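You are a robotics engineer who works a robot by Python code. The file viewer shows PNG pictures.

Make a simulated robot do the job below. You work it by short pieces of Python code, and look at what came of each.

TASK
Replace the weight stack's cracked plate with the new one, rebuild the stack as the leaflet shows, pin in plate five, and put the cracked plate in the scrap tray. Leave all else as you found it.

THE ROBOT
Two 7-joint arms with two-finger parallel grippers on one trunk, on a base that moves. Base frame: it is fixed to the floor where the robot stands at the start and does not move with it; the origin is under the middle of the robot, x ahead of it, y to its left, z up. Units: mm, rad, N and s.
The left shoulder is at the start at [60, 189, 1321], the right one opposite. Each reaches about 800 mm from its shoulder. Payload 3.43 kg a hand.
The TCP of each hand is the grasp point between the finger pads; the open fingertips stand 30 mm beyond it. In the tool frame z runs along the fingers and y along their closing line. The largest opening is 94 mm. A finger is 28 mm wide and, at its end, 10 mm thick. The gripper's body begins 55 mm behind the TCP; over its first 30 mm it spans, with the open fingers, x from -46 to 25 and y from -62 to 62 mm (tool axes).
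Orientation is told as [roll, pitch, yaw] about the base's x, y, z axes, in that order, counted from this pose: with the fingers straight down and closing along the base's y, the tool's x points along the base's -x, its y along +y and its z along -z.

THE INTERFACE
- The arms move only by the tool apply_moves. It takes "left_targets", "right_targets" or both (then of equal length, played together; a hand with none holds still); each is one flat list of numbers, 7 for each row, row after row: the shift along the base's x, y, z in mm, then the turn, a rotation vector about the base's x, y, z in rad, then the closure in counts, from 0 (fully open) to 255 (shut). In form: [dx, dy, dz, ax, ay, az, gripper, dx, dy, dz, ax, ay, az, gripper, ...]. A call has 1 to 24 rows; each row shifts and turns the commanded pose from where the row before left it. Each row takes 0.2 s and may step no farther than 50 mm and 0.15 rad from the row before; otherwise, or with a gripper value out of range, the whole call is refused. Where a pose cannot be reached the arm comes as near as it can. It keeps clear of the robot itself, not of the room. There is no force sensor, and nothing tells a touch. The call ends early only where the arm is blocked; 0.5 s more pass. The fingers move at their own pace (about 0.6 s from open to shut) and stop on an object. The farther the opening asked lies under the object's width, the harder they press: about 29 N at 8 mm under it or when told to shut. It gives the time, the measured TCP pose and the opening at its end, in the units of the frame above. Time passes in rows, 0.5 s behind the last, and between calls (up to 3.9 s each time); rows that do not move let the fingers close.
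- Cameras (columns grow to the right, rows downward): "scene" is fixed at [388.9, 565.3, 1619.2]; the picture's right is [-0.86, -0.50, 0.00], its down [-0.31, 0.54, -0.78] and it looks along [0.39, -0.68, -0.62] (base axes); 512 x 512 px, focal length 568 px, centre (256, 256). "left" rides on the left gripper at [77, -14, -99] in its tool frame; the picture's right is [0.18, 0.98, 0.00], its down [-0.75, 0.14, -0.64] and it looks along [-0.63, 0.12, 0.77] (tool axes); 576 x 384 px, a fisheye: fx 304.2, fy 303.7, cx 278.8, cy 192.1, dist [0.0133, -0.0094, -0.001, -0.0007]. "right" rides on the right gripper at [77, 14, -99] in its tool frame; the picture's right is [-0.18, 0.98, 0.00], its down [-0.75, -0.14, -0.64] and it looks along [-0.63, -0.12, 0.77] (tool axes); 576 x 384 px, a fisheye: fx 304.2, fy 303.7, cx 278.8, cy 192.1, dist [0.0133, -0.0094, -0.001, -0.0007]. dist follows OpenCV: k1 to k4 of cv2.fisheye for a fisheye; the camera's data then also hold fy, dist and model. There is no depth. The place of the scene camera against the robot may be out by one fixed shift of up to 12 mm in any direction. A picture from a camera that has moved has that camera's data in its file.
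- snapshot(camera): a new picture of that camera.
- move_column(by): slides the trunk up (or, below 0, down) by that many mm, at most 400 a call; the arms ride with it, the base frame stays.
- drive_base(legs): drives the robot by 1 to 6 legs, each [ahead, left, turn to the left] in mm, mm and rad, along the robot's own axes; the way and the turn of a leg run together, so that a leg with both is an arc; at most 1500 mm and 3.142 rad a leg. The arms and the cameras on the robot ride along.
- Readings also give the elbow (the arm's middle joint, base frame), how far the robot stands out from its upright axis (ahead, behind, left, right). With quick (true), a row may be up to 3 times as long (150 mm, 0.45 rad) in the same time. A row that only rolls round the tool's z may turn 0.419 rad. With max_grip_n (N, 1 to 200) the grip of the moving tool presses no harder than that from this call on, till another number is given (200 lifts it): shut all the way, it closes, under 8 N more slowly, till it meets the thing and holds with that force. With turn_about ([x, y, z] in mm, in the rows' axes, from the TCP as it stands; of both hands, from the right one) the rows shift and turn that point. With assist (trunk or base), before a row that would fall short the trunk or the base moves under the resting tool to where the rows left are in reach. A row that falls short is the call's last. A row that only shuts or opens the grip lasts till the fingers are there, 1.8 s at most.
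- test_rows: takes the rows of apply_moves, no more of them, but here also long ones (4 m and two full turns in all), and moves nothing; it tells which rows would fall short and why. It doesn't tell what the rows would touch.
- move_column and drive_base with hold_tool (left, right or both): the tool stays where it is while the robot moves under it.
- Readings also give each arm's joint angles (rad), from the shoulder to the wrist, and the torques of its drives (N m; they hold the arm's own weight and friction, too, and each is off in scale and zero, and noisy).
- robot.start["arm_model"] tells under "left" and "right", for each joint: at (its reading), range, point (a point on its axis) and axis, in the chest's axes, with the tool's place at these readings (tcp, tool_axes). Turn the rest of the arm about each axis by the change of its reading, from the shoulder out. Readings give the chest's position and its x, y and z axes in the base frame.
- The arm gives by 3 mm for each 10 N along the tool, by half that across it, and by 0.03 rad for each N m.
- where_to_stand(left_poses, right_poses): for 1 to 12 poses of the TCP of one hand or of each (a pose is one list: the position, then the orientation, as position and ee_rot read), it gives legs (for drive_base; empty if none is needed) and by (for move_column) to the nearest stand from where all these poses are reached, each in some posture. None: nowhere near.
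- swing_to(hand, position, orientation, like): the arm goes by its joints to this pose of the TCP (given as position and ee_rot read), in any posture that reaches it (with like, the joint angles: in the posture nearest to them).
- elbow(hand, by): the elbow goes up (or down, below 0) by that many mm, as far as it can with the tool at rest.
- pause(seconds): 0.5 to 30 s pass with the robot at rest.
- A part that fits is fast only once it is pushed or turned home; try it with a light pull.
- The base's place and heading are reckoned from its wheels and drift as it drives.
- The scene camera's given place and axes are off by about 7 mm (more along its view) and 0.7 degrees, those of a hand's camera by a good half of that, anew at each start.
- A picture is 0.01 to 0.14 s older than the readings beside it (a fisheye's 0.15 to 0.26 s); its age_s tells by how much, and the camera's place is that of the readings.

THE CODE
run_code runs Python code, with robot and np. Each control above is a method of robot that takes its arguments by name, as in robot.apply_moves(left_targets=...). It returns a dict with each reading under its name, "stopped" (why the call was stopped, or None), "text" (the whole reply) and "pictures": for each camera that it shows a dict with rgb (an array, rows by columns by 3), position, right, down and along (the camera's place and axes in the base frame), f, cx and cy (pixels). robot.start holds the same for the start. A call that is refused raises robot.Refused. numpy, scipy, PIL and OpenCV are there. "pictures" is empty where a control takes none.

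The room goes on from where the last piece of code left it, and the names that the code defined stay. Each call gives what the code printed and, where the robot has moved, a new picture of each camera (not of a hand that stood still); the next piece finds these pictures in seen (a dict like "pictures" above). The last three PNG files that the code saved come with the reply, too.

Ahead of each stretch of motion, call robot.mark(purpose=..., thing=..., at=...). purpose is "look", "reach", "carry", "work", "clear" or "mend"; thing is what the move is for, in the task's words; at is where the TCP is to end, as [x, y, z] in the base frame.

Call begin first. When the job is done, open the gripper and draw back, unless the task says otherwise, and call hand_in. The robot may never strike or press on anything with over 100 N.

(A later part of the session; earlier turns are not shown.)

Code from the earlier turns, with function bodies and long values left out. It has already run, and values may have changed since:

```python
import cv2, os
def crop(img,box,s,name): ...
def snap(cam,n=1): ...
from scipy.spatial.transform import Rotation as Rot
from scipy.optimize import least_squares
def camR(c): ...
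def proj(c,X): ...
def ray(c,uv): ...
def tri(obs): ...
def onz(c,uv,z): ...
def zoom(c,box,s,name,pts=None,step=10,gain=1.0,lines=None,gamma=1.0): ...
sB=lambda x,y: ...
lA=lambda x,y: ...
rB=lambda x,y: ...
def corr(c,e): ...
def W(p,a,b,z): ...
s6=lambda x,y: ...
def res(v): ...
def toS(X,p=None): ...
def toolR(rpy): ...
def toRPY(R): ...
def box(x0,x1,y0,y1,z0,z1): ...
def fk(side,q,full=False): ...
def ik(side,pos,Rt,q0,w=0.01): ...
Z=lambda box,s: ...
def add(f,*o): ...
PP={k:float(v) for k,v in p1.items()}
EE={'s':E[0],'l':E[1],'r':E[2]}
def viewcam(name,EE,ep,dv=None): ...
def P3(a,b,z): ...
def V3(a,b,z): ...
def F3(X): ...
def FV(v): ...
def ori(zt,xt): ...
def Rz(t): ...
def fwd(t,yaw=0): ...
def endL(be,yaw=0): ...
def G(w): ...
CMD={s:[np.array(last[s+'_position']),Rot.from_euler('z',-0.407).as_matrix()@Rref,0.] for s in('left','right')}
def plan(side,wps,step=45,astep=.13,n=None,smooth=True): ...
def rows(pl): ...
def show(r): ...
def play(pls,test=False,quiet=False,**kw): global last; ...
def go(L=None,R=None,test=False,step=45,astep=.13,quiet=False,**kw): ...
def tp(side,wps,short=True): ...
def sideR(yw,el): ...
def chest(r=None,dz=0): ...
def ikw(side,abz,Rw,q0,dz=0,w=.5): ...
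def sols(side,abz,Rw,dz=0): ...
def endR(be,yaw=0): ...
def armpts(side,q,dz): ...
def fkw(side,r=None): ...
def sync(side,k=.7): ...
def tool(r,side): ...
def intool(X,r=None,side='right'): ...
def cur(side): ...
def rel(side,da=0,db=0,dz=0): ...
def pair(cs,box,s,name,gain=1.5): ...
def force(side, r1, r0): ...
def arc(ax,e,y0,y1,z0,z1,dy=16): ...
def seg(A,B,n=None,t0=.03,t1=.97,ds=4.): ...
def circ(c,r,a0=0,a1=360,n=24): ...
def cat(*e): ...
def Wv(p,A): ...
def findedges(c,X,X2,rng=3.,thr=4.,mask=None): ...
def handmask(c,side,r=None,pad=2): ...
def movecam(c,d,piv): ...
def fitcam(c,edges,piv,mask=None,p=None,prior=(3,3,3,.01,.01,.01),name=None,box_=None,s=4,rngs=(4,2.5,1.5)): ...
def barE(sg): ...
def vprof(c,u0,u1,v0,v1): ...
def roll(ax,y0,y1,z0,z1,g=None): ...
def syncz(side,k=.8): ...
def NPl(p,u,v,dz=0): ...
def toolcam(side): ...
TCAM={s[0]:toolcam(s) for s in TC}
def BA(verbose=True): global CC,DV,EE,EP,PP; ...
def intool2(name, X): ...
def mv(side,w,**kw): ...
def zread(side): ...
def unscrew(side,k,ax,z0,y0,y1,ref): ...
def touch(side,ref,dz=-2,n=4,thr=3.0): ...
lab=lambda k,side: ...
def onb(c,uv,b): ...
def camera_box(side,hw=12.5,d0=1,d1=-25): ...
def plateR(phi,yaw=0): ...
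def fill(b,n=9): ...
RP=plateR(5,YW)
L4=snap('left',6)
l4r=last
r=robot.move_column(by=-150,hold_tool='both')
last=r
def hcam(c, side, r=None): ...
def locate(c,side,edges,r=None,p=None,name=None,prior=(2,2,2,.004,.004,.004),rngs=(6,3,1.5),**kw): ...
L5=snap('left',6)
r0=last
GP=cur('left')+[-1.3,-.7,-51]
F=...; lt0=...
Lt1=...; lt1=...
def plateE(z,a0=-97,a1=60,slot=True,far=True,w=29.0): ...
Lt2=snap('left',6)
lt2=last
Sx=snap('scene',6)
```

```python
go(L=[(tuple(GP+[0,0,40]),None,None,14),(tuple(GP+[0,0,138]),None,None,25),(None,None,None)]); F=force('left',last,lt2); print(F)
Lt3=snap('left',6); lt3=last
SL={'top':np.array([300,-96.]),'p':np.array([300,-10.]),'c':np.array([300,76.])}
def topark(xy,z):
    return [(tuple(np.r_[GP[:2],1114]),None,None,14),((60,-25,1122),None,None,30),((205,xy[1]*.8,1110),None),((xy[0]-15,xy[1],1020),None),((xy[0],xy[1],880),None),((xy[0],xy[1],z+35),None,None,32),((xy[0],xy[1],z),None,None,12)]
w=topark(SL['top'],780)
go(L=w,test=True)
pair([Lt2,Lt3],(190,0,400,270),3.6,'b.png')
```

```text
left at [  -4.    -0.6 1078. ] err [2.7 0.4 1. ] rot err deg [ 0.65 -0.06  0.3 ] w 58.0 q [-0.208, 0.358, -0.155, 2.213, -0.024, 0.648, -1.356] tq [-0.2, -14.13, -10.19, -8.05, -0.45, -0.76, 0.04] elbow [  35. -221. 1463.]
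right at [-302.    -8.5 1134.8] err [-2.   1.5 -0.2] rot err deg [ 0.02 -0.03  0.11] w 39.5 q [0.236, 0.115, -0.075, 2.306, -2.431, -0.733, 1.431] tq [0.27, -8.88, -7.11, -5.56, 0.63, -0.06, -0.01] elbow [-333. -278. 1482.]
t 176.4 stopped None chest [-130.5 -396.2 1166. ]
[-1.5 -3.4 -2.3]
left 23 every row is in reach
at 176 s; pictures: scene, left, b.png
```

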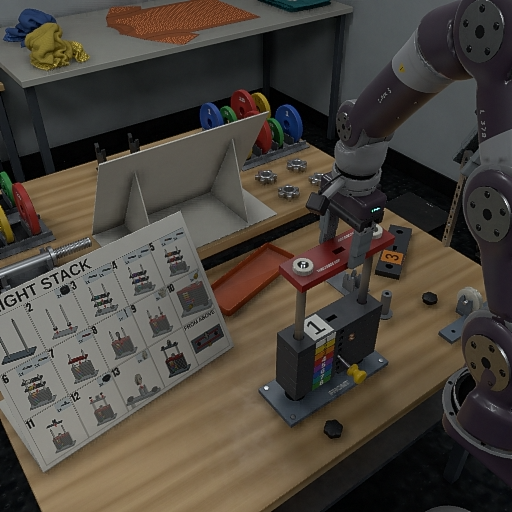

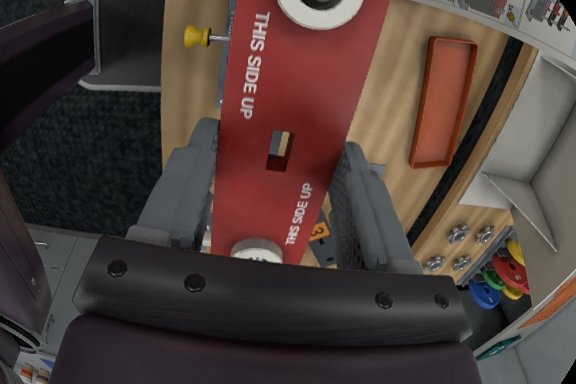

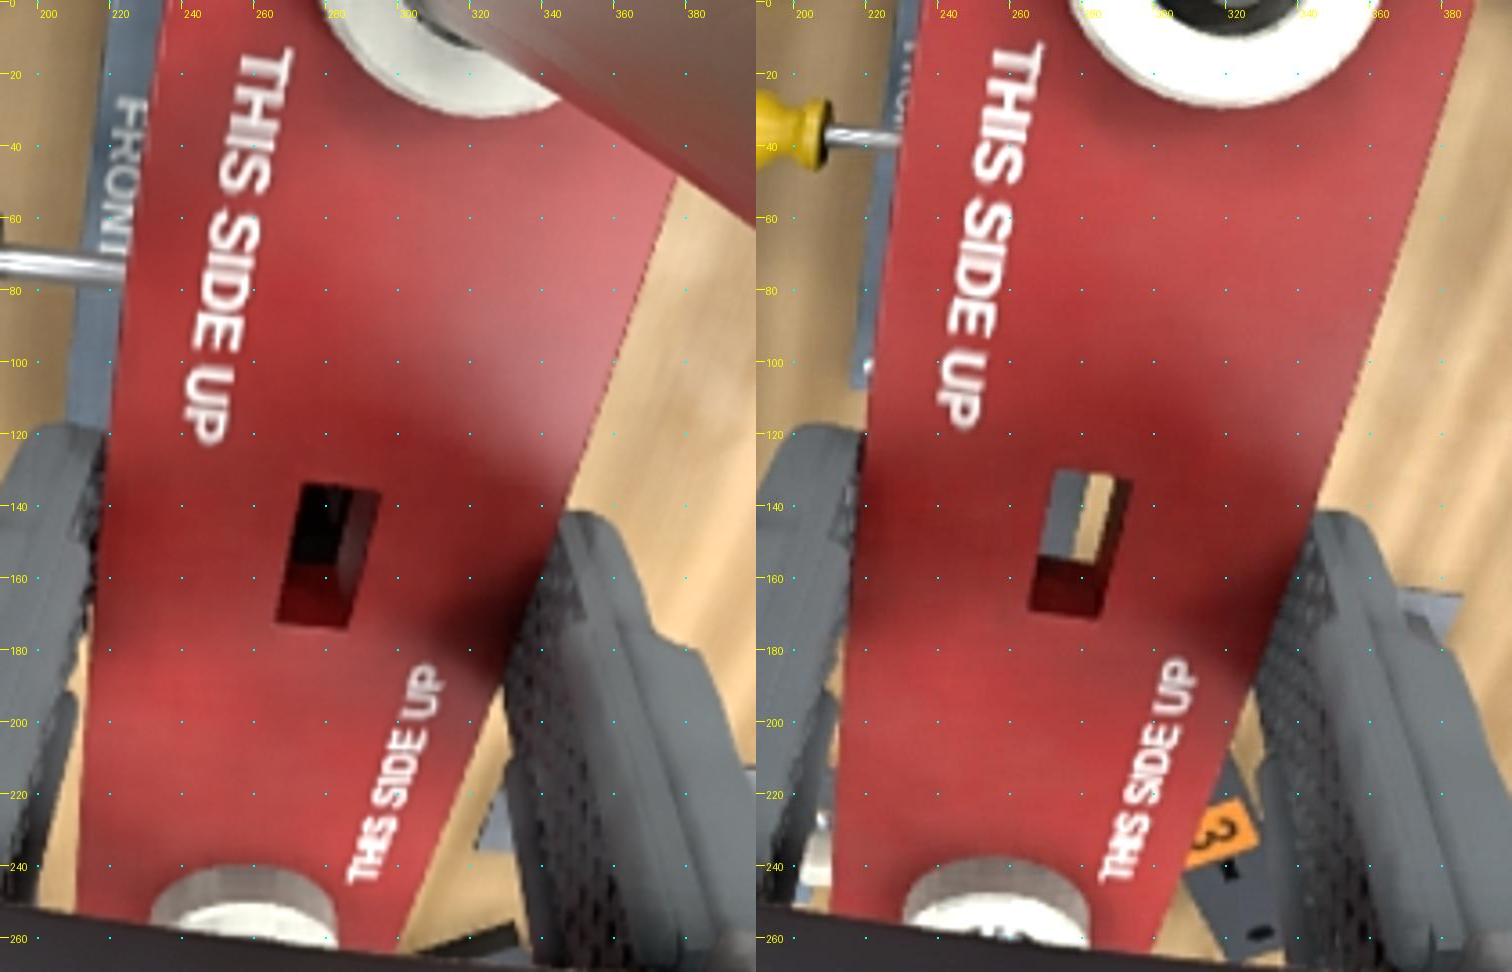

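```python
def tcam(c,side):
    t=corr(TCAM[side[0]],EE[side[0]]); c=dict(c)
    for k in('position','right','down','along'): c[k]=t[k]
    return c
def tmask(c,w,pad=2):
    w=w/2; m=np.zeros(c['rgb'].shape[:2],np.uint8)
    for b in[(-14,14,w,w+10,5,29),(-14,14,-w-10,-w,5,29),(-14,14,w-1.5,w+15,-55,8),(-14,14,-w-15,-w+1.5,-55,8)]:
        X=np.vstack([np.linspace(l[i],l[i+1],5) for l in box(*b) for i in range(len(l)-1)])
        cv2.fillConvexPoly(m,cv2.convexHull(proj(c,X).round().astype(np.int32)),1)
    u=np.arange(576); edge=(236+(u-100)*.105) if c['right'][0]>0 else (278-(u-100)*.11)
    m[np.arange(384)[:,None]>edge[None,:]-2]=1
    return cv2.dilate(m,np.ones((2*pad+1,2*pad+1),np.uint8))>0
def objR(Rt): # axes a,b,z of the stack in the frame of a tool with orientation Rt
    return Rt.T@np.c_[Wv(PP,[1,0,0])[0]-Wv(PP,[0,0,0])[0],Wv(PP,[0,1,0])[0]-Wv(PP,[0,0,0])[0],[0,0,1]]
def fitobj(c,side,w,edges,M,t,prior=(3,3,3,.05,.05,.02),rngs=(6,3,1.5),name=None,box_=(140,0,440,270),extra=None):
    c=tcam(c,side); mask=tmask(c,w); d=np.zeros(6); prior=np.array(prior)
    if extra is not None: mask=mask|extra
    X=lambda d,A:(A@M.T)@Rot.from_rotvec(d[3:]).as_matrix().T+t+d[:3]
    for rng in rngs:
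        q,n,ok=findedges(c,X(d,edges[0]),X(d,edges[0]+edges[1]),rng,mask=mask)
        f=lambda d:np.r_[((proj(c,X(d,edges[0][ok]))-q[ok])*n[ok]).sum(1)/.4,d/prior]
        so=least_squares(f,d,loss='cauchy',x_scale=prior); d=so.x
    if name: zoom(c,box_,4,name,pts=X(d,edges[0][ok]),step=0,gain=1.4)
    return Rot.from_rotvec(d[3:]).as_matrix()@M,t+d[:3],(int(ok.sum()),float(np.median(np.abs(so.fun[:-6])*.4).round(2)))
def ang(M): # pitch (+a end up), roll (+b side up), yaw, against a hand that points straight down with x along a
    return np.degrees([-M[2,0],-M[2,1],-M[1,0]]).round(2)
M0=objR(RP); t0=np.array([5,0,18.5])
topE=cat(plateE(0,a1=70),circ((75,0,8),16,100,260,14))
for nm,c,rr in(('t1',Lt1,lt1),('t2',Lt2,lt2),('t3',Lt3,lt3)):
    M,t,inf=fitobj(c,'left',rr['left_grip_width'],topE,M0,t0,name='a.png'); print(nm,t,ang(M),inf)
```

```text
t1 [ 4.32  0.8  18.54] [ 0.24 -5.41 -0.15] (70, 0.14)
t2 [ 4.24  0.8  18.66] [ 0.09 -5.3  -0.19] (70, 0.14)
t3 [ 4.14  0.3  21.42] [-1.34 -1.15 -0.13] (73, 0.12)
at 176 s; pictures: a.png
```

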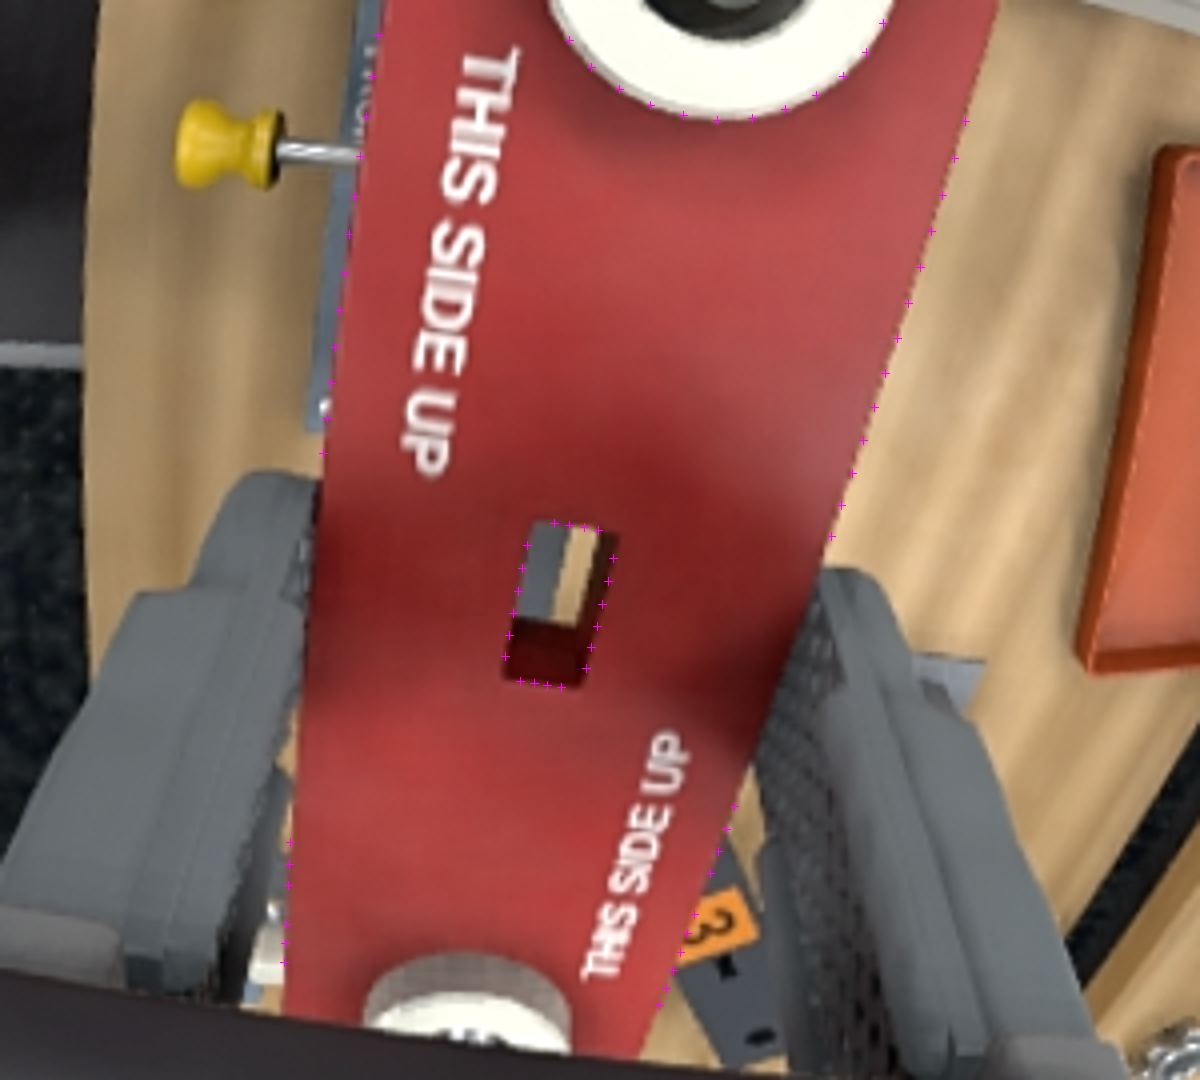

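```python
def smooth(side,pts,vmax=36,acc=9,v0=0,v1=0,astep=.12):
    # a rounded path through (pos,R) with a ramped speed; gives one waypoint for each row
    from scipy.spatial.transform import Slerp
    P=[cur(side)]+[np.array(p[0],float) for p in pts]; Rs=[CMD[side][1]]
    for p in pts: Rs.append(p[1] if len(p)>1 and p[1] is not None else Rs[-1])
    P=np.array(P); rad=[0]+[(p[2] if len(p)>2 else 0) for p in pts]
    L=np.r_[0,np.cumsum(np.maximum(np.linalg.norm(np.diff(P,axis=0),axis=1),1e-3))]
    s=np.linspace(0,L[-1],2000); Q=np.array([np.interp(s,L,P[:,i]) for i in range(3)]).T
    for i in range(1,len(P)-1):
        r_=min(rad[i],(L[i]-L[i-1])*.5,(L[i+1]-L[i])*.5)
        if r_>0:
            A=np.array([np.interp(L[i]-r_,L,P[:,k]) for k in range(3)]);B=np.array([np.interp(L[i]+r_,L,P[:,k]) for k in range(3)])
            m=np.abs(s-L[i])<r_; u=((s[m]-L[i]+r_)/(2*r_))[:,None]; Q[m]=(1-u)**2*A+2*u*(1-u)*P[i]+u**2*B
    RR=Slerp(L,Rot.from_matrix(np.array(Rs)))(np.clip(s,0,L[-1]))
    ds=np.linalg.norm(np.diff(Q,axis=0),axis=1)+1e-9; da=(RR[1:]*RR[:-1].inv()).magnitude()+1e-12
    S=np.r_[0,np.cumsum(ds)]; Sm=(S[1:]+S[:-1])/2
    v=np.minimum.reduce([np.full_like(ds,vmax),np.sqrt(v0**2+2*acc*Sm),np.sqrt(v1**2+2*acc*.7*(S[-1]-Sm)),astep*ds/da])
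    t=np.r_[0,np.cumsum(ds/v)]; n=int(np.ceil(t[-1])); idx=np.interp(np.linspace(0,t[-1],n+1)[1:],t,np.arange(len(s)))
    return [(tuple(np.interp(i,np.arange(len(s)),Q[:,k]) for k in range(3)),RR[int(round(i))].as_matrix(),None,50) for i in idx]
def level(M,yaw=None):
    # the hand's orientation that sets an object with axes M (in the tool frame) square to the stack
    A=np.c_[Wv(PP,[1,0,0])[0]-Wv(PP,[0,0,0])[0],Wv(PP,[0,1,0])[0]-Wv(PP,[0,0,0])[0],[0,0,1]]
    return Rz(yaw or 0)@A@M.T
TAB=740.0
Rlev=level(M); zpl=TAB+16+t[2]
w=smooth('left',[((GP[0],GP[1],1135),None,22),((170,-80,1130),Rlev,80),((300,-96,1010),None,90),((300,-96,zpl+8),None)])+[(None,None,None)]
go(L=w,test=True,astep=.15)
go(L=w,astep=.15); r0=last
Lt4=snap('left',6); M,t,inf=fitobj(Lt4,'left',58,topE,M,t); print(t,ang(M),inf)
```

```text
left 24 every row is in reach
left at [302.4 -95.4 785.7] err [2.4 0.6 0.3] rot err deg [ 0.06 -0.25 -0.1 ] w 58.0 q [0.77, 0.979, 0.34, 1.796, -0.037, -0.003, -2.32] tq [-0.23, -17.66, -9.44, -1.91, 0.06, -0.25, 0.01] elbow [ 266. -129. 1260.]
right at [-299.6   -9.2 1135.3] err [0.4 0.8 0.3] rot err deg [ 0.08 -0.2   0.08] w 39.5 q [0.237, 0.119, -0.086, 2.311, -2.431, -0.731, 1.429] tq [0.38, -8.36, -7.06, -5.99, 0.63, -0.06, 0.02] elbow [-333. -281. 1480.]
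t 182.3 stopped None chest [-129.1 -395.9 1165. ]
[ 3.97  0.33 21.96] [-2.11 -0.45 -0.33] (75, 0.17)
at 182 s; pictures: scene, left
```

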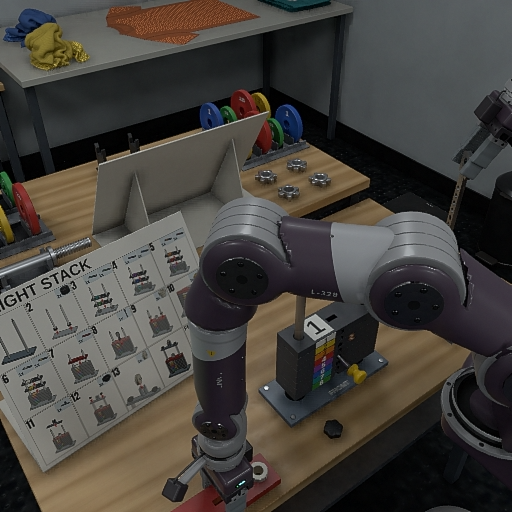

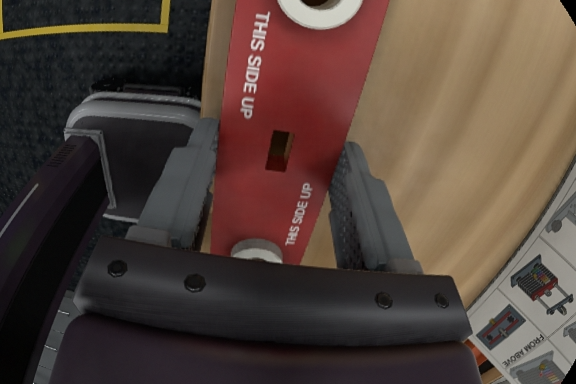

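```python
go(L=[((300,-96,777.5),level(M),None,3)],quiet=True); F=force('left',last,r0); print(F,F3(last['left_position']))
if F[2]<9: touch('left',r0,dz=-1.5,thr=9)
Lt5=snap('left',6); M,t,inf=fitobj(Lt5,'left',58,topE,M,t); print(t,ang(M),inf, cur('left'))
```

```text
[-0.7 -0.4  0.9] [301.27 -96.23 777.5 ]
[300. -96. 776.] [301.03 -94.81 775.4 ] [-0.3 -0.4  3.5]
[300.  -96.  774.5] [301.13 -95.07 775.3 ] [-2.7  2.   9.2]
[ 3.98  0.32 21.93] [-2.18 -0.38 -0.33] (75, 0.2) [300.  -96.  774.5]
at 184 s; pictures: scene, left
```

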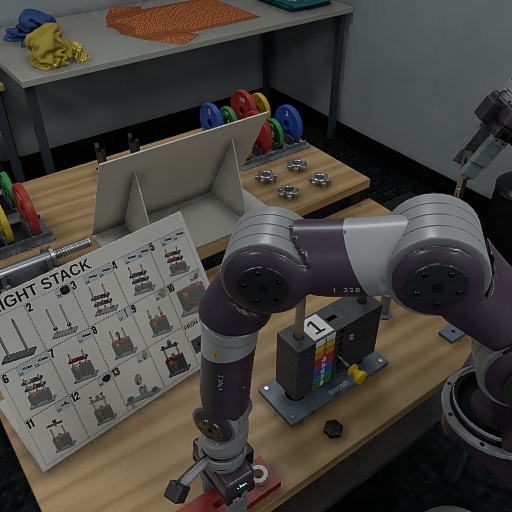

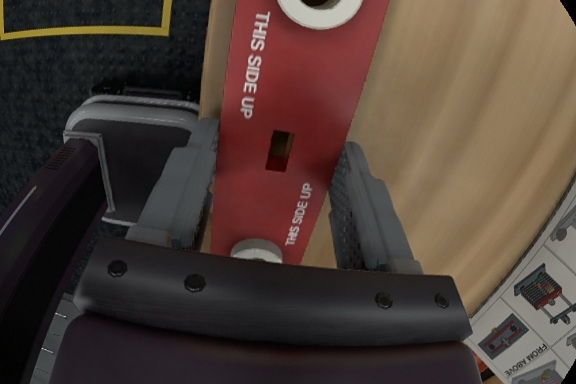

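```python
PK={'top':(np.array([300+4.,-96.3,753.6]),)}
robot.mark(purpose="reach",thing="plate one",at=list(P3(-4,-1,922)))
go(L=[(rel('left',0,0,-.7),None,G(74)),(None,None,G(74))],quiet=True)
Lpt=snap('left',4); lpt=last
def tostack(z,g=None):
    c=cur('left')
    return smooth('left',[((c[0],c[1],1010),None,70),((170,-60 if c[1]<0 else 0,1135),RP,80),((-4.2,-1,1135),RP,35),((-4.2,-1,z),RP)],vmax=46,acc=14)+[(None,None,None)]
w=tostack(947)
go(L=w,test=True,astep=.15); print(np.array([x[0] for x in w[:-1]]).round(0)[8:20])
go(L=w,astep=.15)
La1=snap('left',6)
M,t,inf=fitobj(La1,'left',74,plateE(0,a1=55),objR(RP),np.array([2,0,43.]),prior=(3,3,3,.005,.005,.02),name='a.png'); print(t,ang(M),inf,FV(RP@t))
```

```text
left 22 every row is in reach
[[ 228.  -76. 1079.]
 [ 194.  -66. 1107.]
 [ 155.  -54. 1125.]
 [ 113.  -41. 1134.]
 [  71.  -26. 1135.]
 [  29.  -12. 1135.]
 [  -3.   -1. 1111.]
 [  -4.   -1. 1067.]
 [  -4.   -1. 1025.]
 [  -4.   -1.  991.]
 [  -4.   -1.  967.]
 [  -4.   -1.  952.]]
left at [ -3.4  -2.1 948.4] err [ 0.8 -1.1  1.4] rot err deg [0.01 0.11 0.18] w 73.7 q [-0.204, 0.37, 0.464, 1.953, -0.066, 0.267, -1.316] tq [-0.17, -10.33, -7.68, -2.87, 0.01, -0.23, -0.01] elbow [  19. -146. 1395.]
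right at [-301.2   -9.5 1135.7] err [-1.2  0.5  0.7] rot err deg [-0.09 -0.04  0.05] w 39.5 q [0.236, 0.124, -0.094, 2.314, -2.431, -0.731, 1.431] tq [0.37, -7.96, -6.89, -5.96, 0.62, -0.04, 0.01] elbow [-331. -277. 1481.]
t 189.8 stopped None chest [-129.9 -396.1 1164.7]
[ 1.75 -0.5  45.03] [ 0.02 -5.01 -0.17] (90, 0.14) [  1.73   3.44 -44.9 ]
at 190 s; pictures: scene, left, a.png
```

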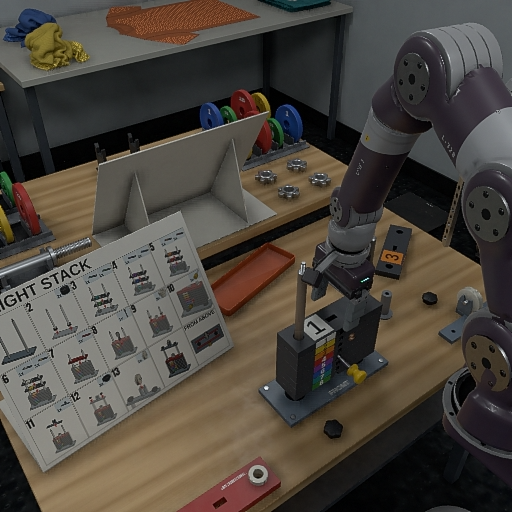

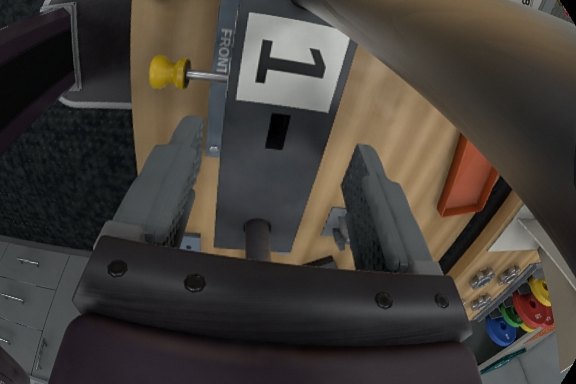

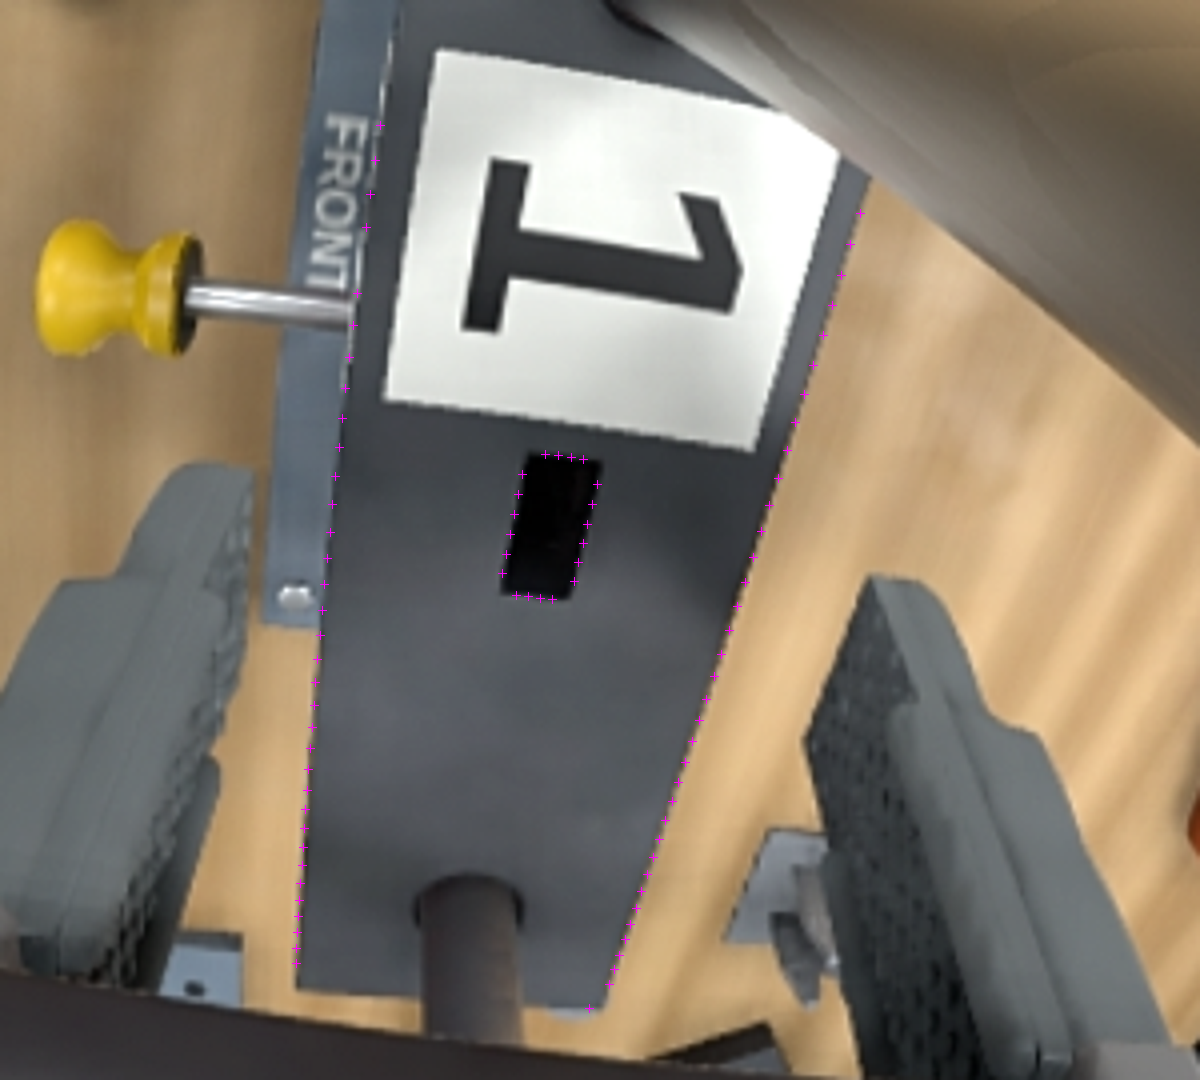

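```python
TT=np.array([1.3,.7,17.6])
def gripplate(t,E_,nm):
    d=FV(RP@(t-TT)); g=cur('left')+d
    go(L=smooth('left',[(tuple(g),None)],vmax=12,acc=6)+[(None,None,255),(None,None,255)],quiet=True); r1_=last; w=last['left_grip_width']
    c=snap('left',4); M1,t1,inf=fitobj(c,'left',w,E_,objR(RP),TT); print('gripped',g,w,t1,ang(M1),inf)
    robot.mark(purpose="carry",thing=nm,at=list(P3(*SL['p' if nm!='cracked plate' else 'c'],775)))
    go(L=[(rel('left',0,0,3),None,None,3),(rel('left',0,0,10),None,None,7)],quiet=True); F=force('left',last,r1_); print('weight',F,F3(last['left_position']))
    return g,M1,t1,F,c
pE=plateE(0,a1=55)
g1,M,t,F,Lg1=gripplate(t,pE,'plate one')
if -19<F[2]<-7:
    r1_=last
    go(L=smooth('left',[((g1[0],g1[1],1082),None)],vmax=24,acc=6)+[(None,None,None)]); print(force('left',last,r1_))
    Le1=snap('left',6); le1=last; M,t,inf=fitobj(Le1,'left',58,plateE(0,a1=70),M,t,name='a.png'); print(t,ang(M),inf)
```

```text
gripped [ -3.75   0.2  919.57] 58.9 [ 0.78  0.91 15.16] [ 0.18 -5.5  -0.08] (54, 0.12)
weight [  0.8   0.3 -10.6] [ -2.73  -0.01 926.4 ]
left at [  -2.5    1.2 1080.5] err [ 1.2  1.  -1.5] rot err deg [0.42 0.06 0.12] w 58.4 q [-0.201, 0.134, 0.258, 1.979, -0.028, 0.688, -1.365] tq [-0.13, -12.97, -11.42, -7.79, -0.1, -0.41, 0.07] elbow [  39. -233. 1458.]
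right at [-301.1   -9.4 1135.4] err [-1.1  0.6  0.4] rot err deg [-0.09 -0.04  0.05] w 39.5 q [0.236, 0.124, -0.091, 2.316, -2.429, -0.73, 1.428] tq [0.33, -8.49, -7.11, -5.79, 0.63, -0.05, 0.0] elbow [-328. -277. 1482.]
t 195.7 stopped None chest [-130.7 -396.  1166.4]
[-0.5 -1.3 -1.6]
[ 0.54  0.45 17.36] [-0.13 -1.72 -0.12] (55, 0.17)
at 196 s; pictures: scene, left, a.png
```

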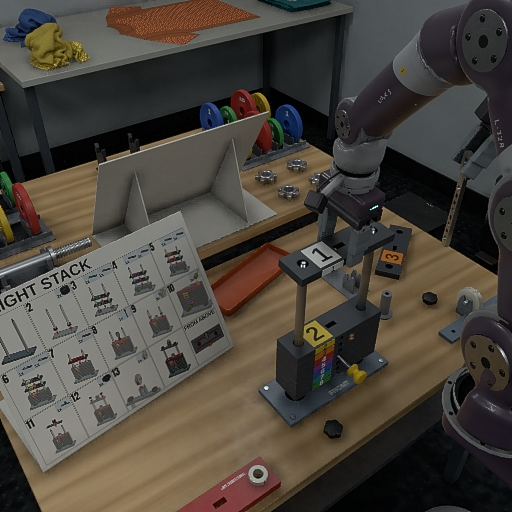

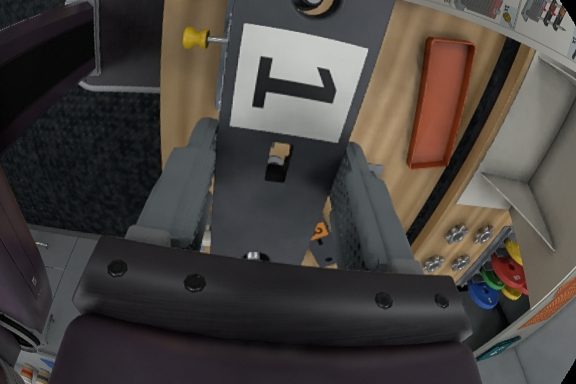

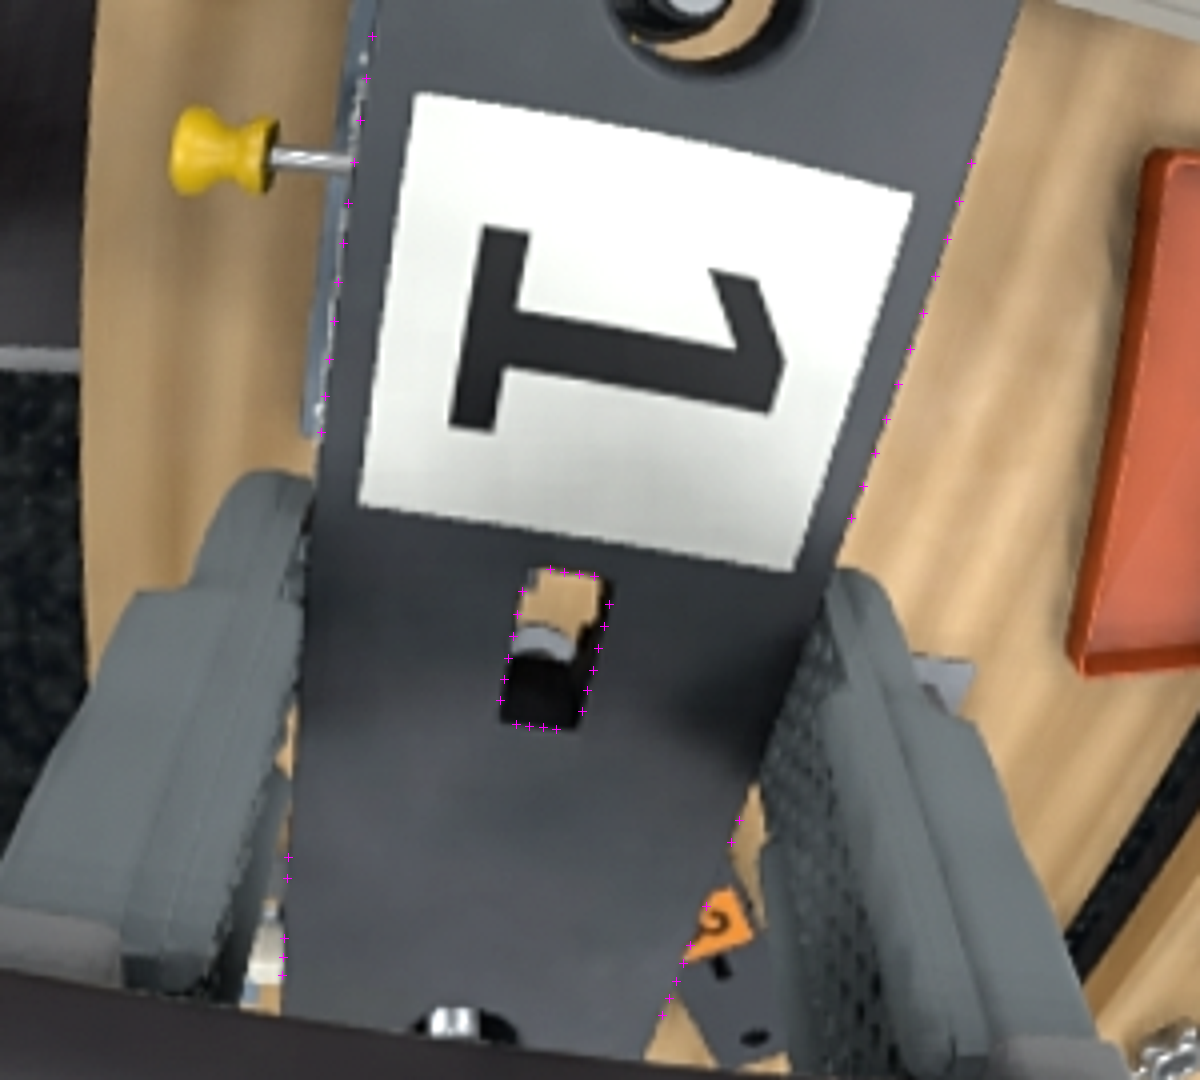

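```python
TAB=738.0
def parkplate(g,M,t,xy,zbase,E_):
    zpl=zbase+16+t[2]
    w=smooth('left',[((g[0],g[1],1135),None,22),((170,xy[1]*.8,1130),level(M),80),((xy[0],xy[1],1010),None,90),((xy[0],xy[1],zpl+7),None)],vmax=40,acc=10)+[(None,None,None)]
    go(L=w,astep=.15,quiet=True); r0=last
    if last['stopped']: return
    c=snap('left',4); M,t,inf=fitobj(c,'left',58,E_,M,t); print('over',F3(last['left_position']),t,ang(M),inf,last['left_joint angles'])
    syncz('left',.5)
    go(L=[((xy[0],xy[1],zbase+16+t[2]-1.2),level(M),None,3.5)],quiet=True); F=force('left',last,r0); print(F,F3(last['left_position']))
    if F[2]<7: touch('left',r0,dz=-1.5,thr=7)
    return M,t
print(tp('left',[((g1[0],g1[1],1135),RP),((170,-8,1130),level(M)),((300,-10,1010),level(M)),((300,-10,772),level(M))]))
M,t=parkplate(g1,M,t,SL['p'],TAB,plateE(0,a1=70)); PK['1']=(cur('left').copy(),CMD['left'][1].copy(),M,t)
```

```text
every row is in reach
over [299.38 -10.05 779.5 ] [ 0.52  0.35 17.72] [-0.18 -0.93 -0.21] (59, 0.14) [0.628, 1.004, 0.44, 1.431, 0.07, 0.241, -2.279]
[1.3 1.3 7.8] [300.66  -9.63 773.  ]
at 202 s; pictures: scene, left
```

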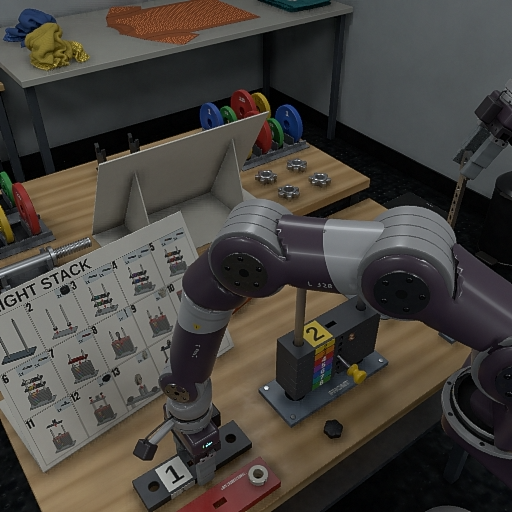

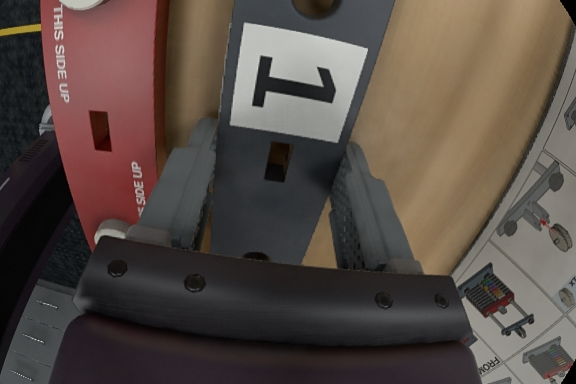

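```python
robot.mark(purpose="reach",thing="plate two",at=list(P3(-4,0,905)))
go(L=[(rel('left',0,0,-.5),None,G(74)),(None,None,G(74))],quiet=True)
def tostack(z):
    c=cur('left')
    return smooth('left',[((c[0],c[1],1010),None,70),((170,c[1]*.6,1135),RP,80),((-4.0,-.3,1135),RP,35),((-4.0,-.3,z),RP)],vmax=46,acc=14)+[(None,None,None)]
go(L=tostack(925),astep=.15)
La2=snap('left',6)
M,t,inf=fitobj(La2,'left',74,pE,objR(RP),np.array([1.5,0,37.5]),prior=(3,3,3,.005,.005,.02),name='a.png'); print(t,ang(M),inf,FV(RP@t))
```

```text
left at [ -3.    0.2 924.1] err [ 1.   0.5 -0.9] rot err deg [ 0.13  0.12 -0.1 ] w 74.1 q [-0.197, 0.44, 0.504, 1.908, -0.08, 0.208, -1.311] tq [-0.05, -11.59, -7.64, -2.36, 0.06, -0.23, -0.01] elbow [  17. -124. 1380.]
right at [-302.    -8.5 1134.3] err [-2.   1.5 -0.7] rot err deg [-0.02 -0.06  0.14] w 39.5 q [0.236, 0.129, -0.087, 2.32, -2.421, -0.721, 1.415] tq [0.32, -8.13, -7.22, -5.76, 0.55, -0.05, 0.0] elbow [-332. -275. 1485.]
t 207.9 stopped None chest [-129.9 -398.1 1169.4]
[ 0.74 -2.91 36.2 ] [ 0.18 -5.11  0.02] (86, 0.16) [  0.74   0.26 -36.31]
at 208 s; pictures: scene, left, a.png
```

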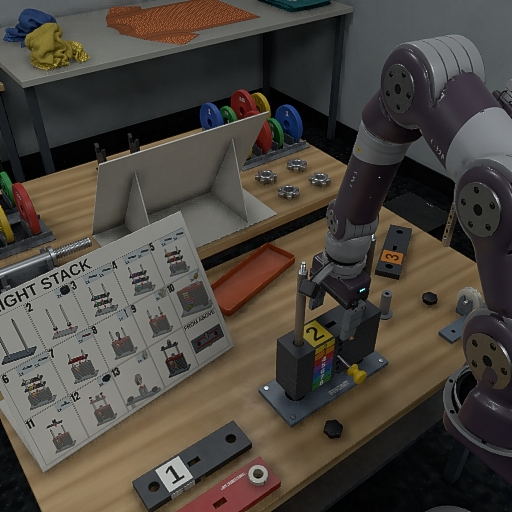

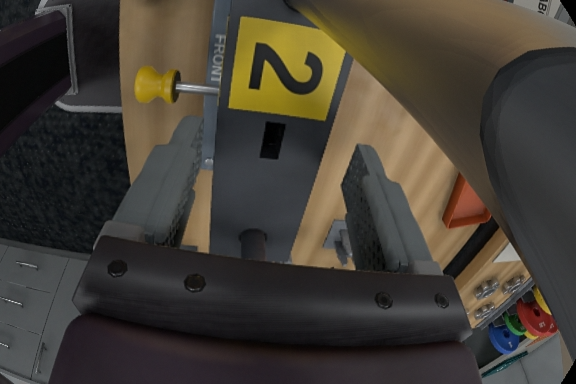

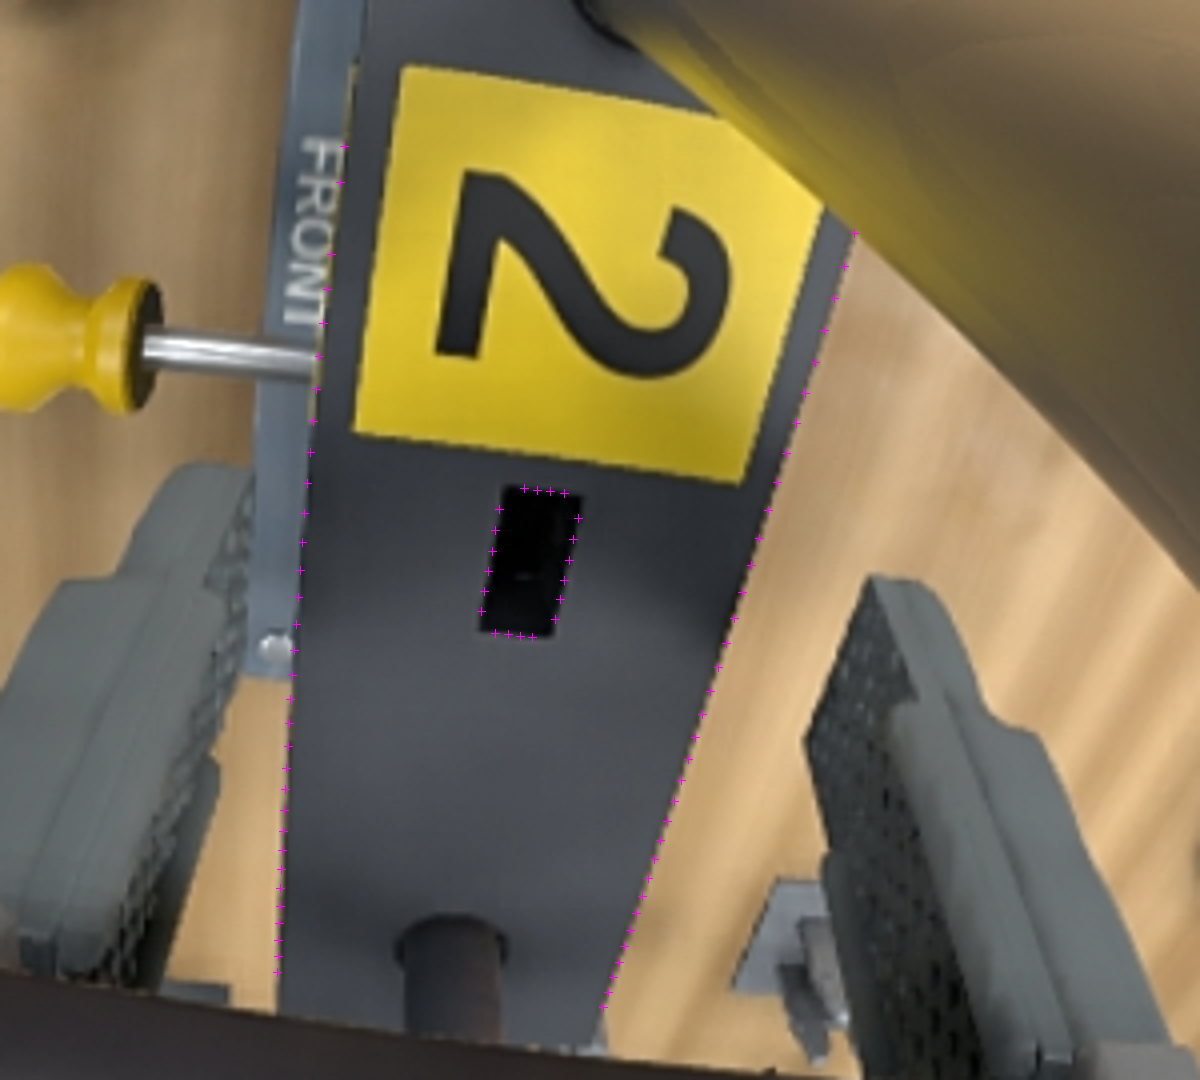

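```python
TT=np.array([1.0,.8,17.2])
g2,M,t,F,Lg2=gripplate(t,pE,'plate two')
if -19<F[2]<-7:
    r1_=last
    go(L=smooth('left',[((g2[0],g2[1]+.6,1082),None)],vmax=24,acc=6),quiet=True); print(force('left',last,r1_),F3(last['left_position']))
    Le2=snap('left',6); le2=last; M,t,inf=fitobj(Le2,'left',58,plateE(0,a1=70),M,t,name='a.png'); print(t,ang(M),inf)
    if t[2]<22 and abs(ang(M)[0])<3:
        M,t=parkplate(g2,M,t,SL['p'],TAB+16.7,plateE(0,a1=70)); PK['2']=(cur('left').copy(),CMD['left'][1].copy(),M,t)
```

```text
gripped [ -4.25  -2.34 905.75] 59.1 [ 0.94  0.84 16.42] [ 0.21 -5.83 -0.03] (53, 0.14)
weight [  2.9   4.8 -11.8] [ -1.87  -2.25 911.3 ]
[ 0.  -7.  -6.7] [  -2.75   -2.51 1082.8 ]
[ 0.74  0.27 19.09] [ 0.14 -0.96 -0.17] (56, 0.15)
over [302.57  -9.5  796.3 ] [ 0.63  0.29 19.11] [ 0.21 -0.86 -0.14] (59, 0.13) [0.63, 0.956, 0.438, 1.454, 0.051, 0.276, -2.265]
[-0.2 -0.4  7.8] [300.27  -9.02 791.2 ]
at 219 s; pictures: scene, left, a.png
```

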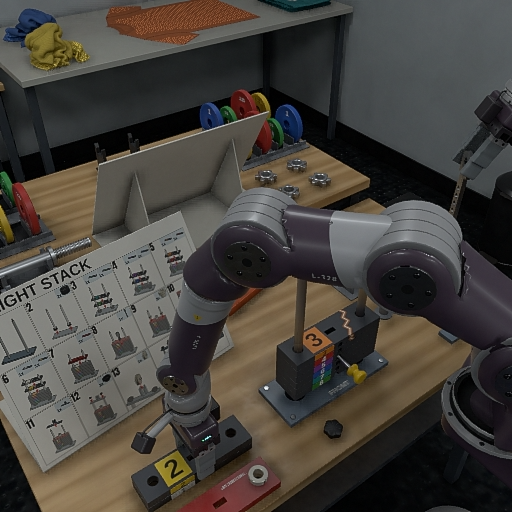

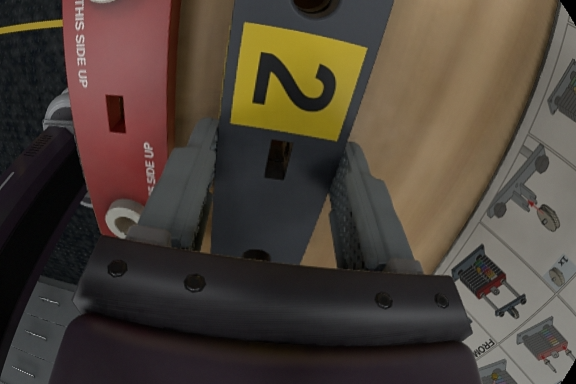

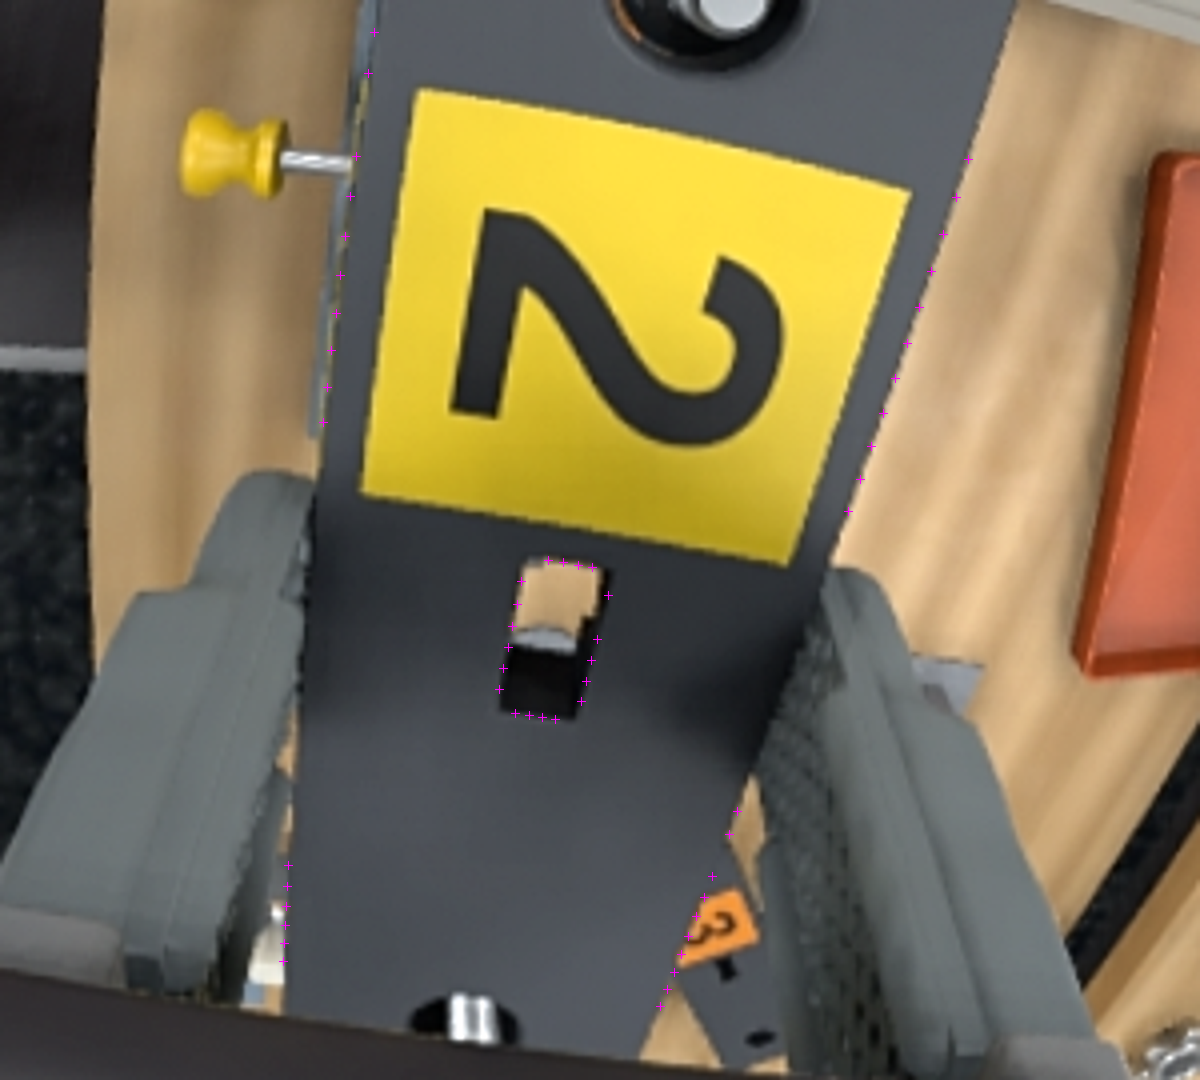

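```python
robot.mark(purpose="reach",thing="cracked plate",at=list(P3(-4,-1,890)))
go(L=[(rel('left',0,0,-.5),None,G(74)),(None,None,G(74))],quiet=True)
def tostack(z):
    c=cur('left')
    return smooth('left',[((c[0],c[1],1010),None,70),((170,c[1]*.6,1135),RP,80),((-4.2,-1.2,1135),RP,35),((-4.2,-1.2,z),RP)],vmax=46,acc=14)+[(None,None,None)]
go(L=tostack(909),astep=.15)
La3=snap('left',6); la3=last
M,t,inf=fitobj(La3,'left',74,pE,objR(RP),np.array([1.5,-1,37.]),prior=(3,3,3,.005,.005,.02),name='a.png'); print(t,ang(M),inf,FV(RP@t))
```

```text
left at [ -3.6  -2.4 908.8] err [ 0.6 -1.2 -0.2] rot err deg [ 0.13 -0.11  0.12] w 73.8 q [-0.201, 0.475, 0.508, 1.906, -0.086, 0.168, -1.302] tq [-0.28, -11.03, -7.68, -2.46, 0.0, -0.11, 0.01] elbow [  17. -120. 1366.]
right at [-302.3   -9.6 1134.7] err [-2.3  0.4 -0.3] rot err deg [-0.02 -0.06  0.08] w 39.5 q [0.236, 0.126, -0.093, 2.316, -2.428, -0.73, 1.426] tq [0.31, -8.4, -7.16, -5.89, 0.6, -0.04, 0.01] elbow [-333. -278. 1485.]
t 225.1 stopped None chest [-130.8 -396.8 1165.6]
[ 1.93  0.38 36.9 ] [ 0.22 -5.12 -0.04] (86, 0.15) [  1.91   3.6  -36.72]
at 225 s; pictures: scene, left, a.png
```

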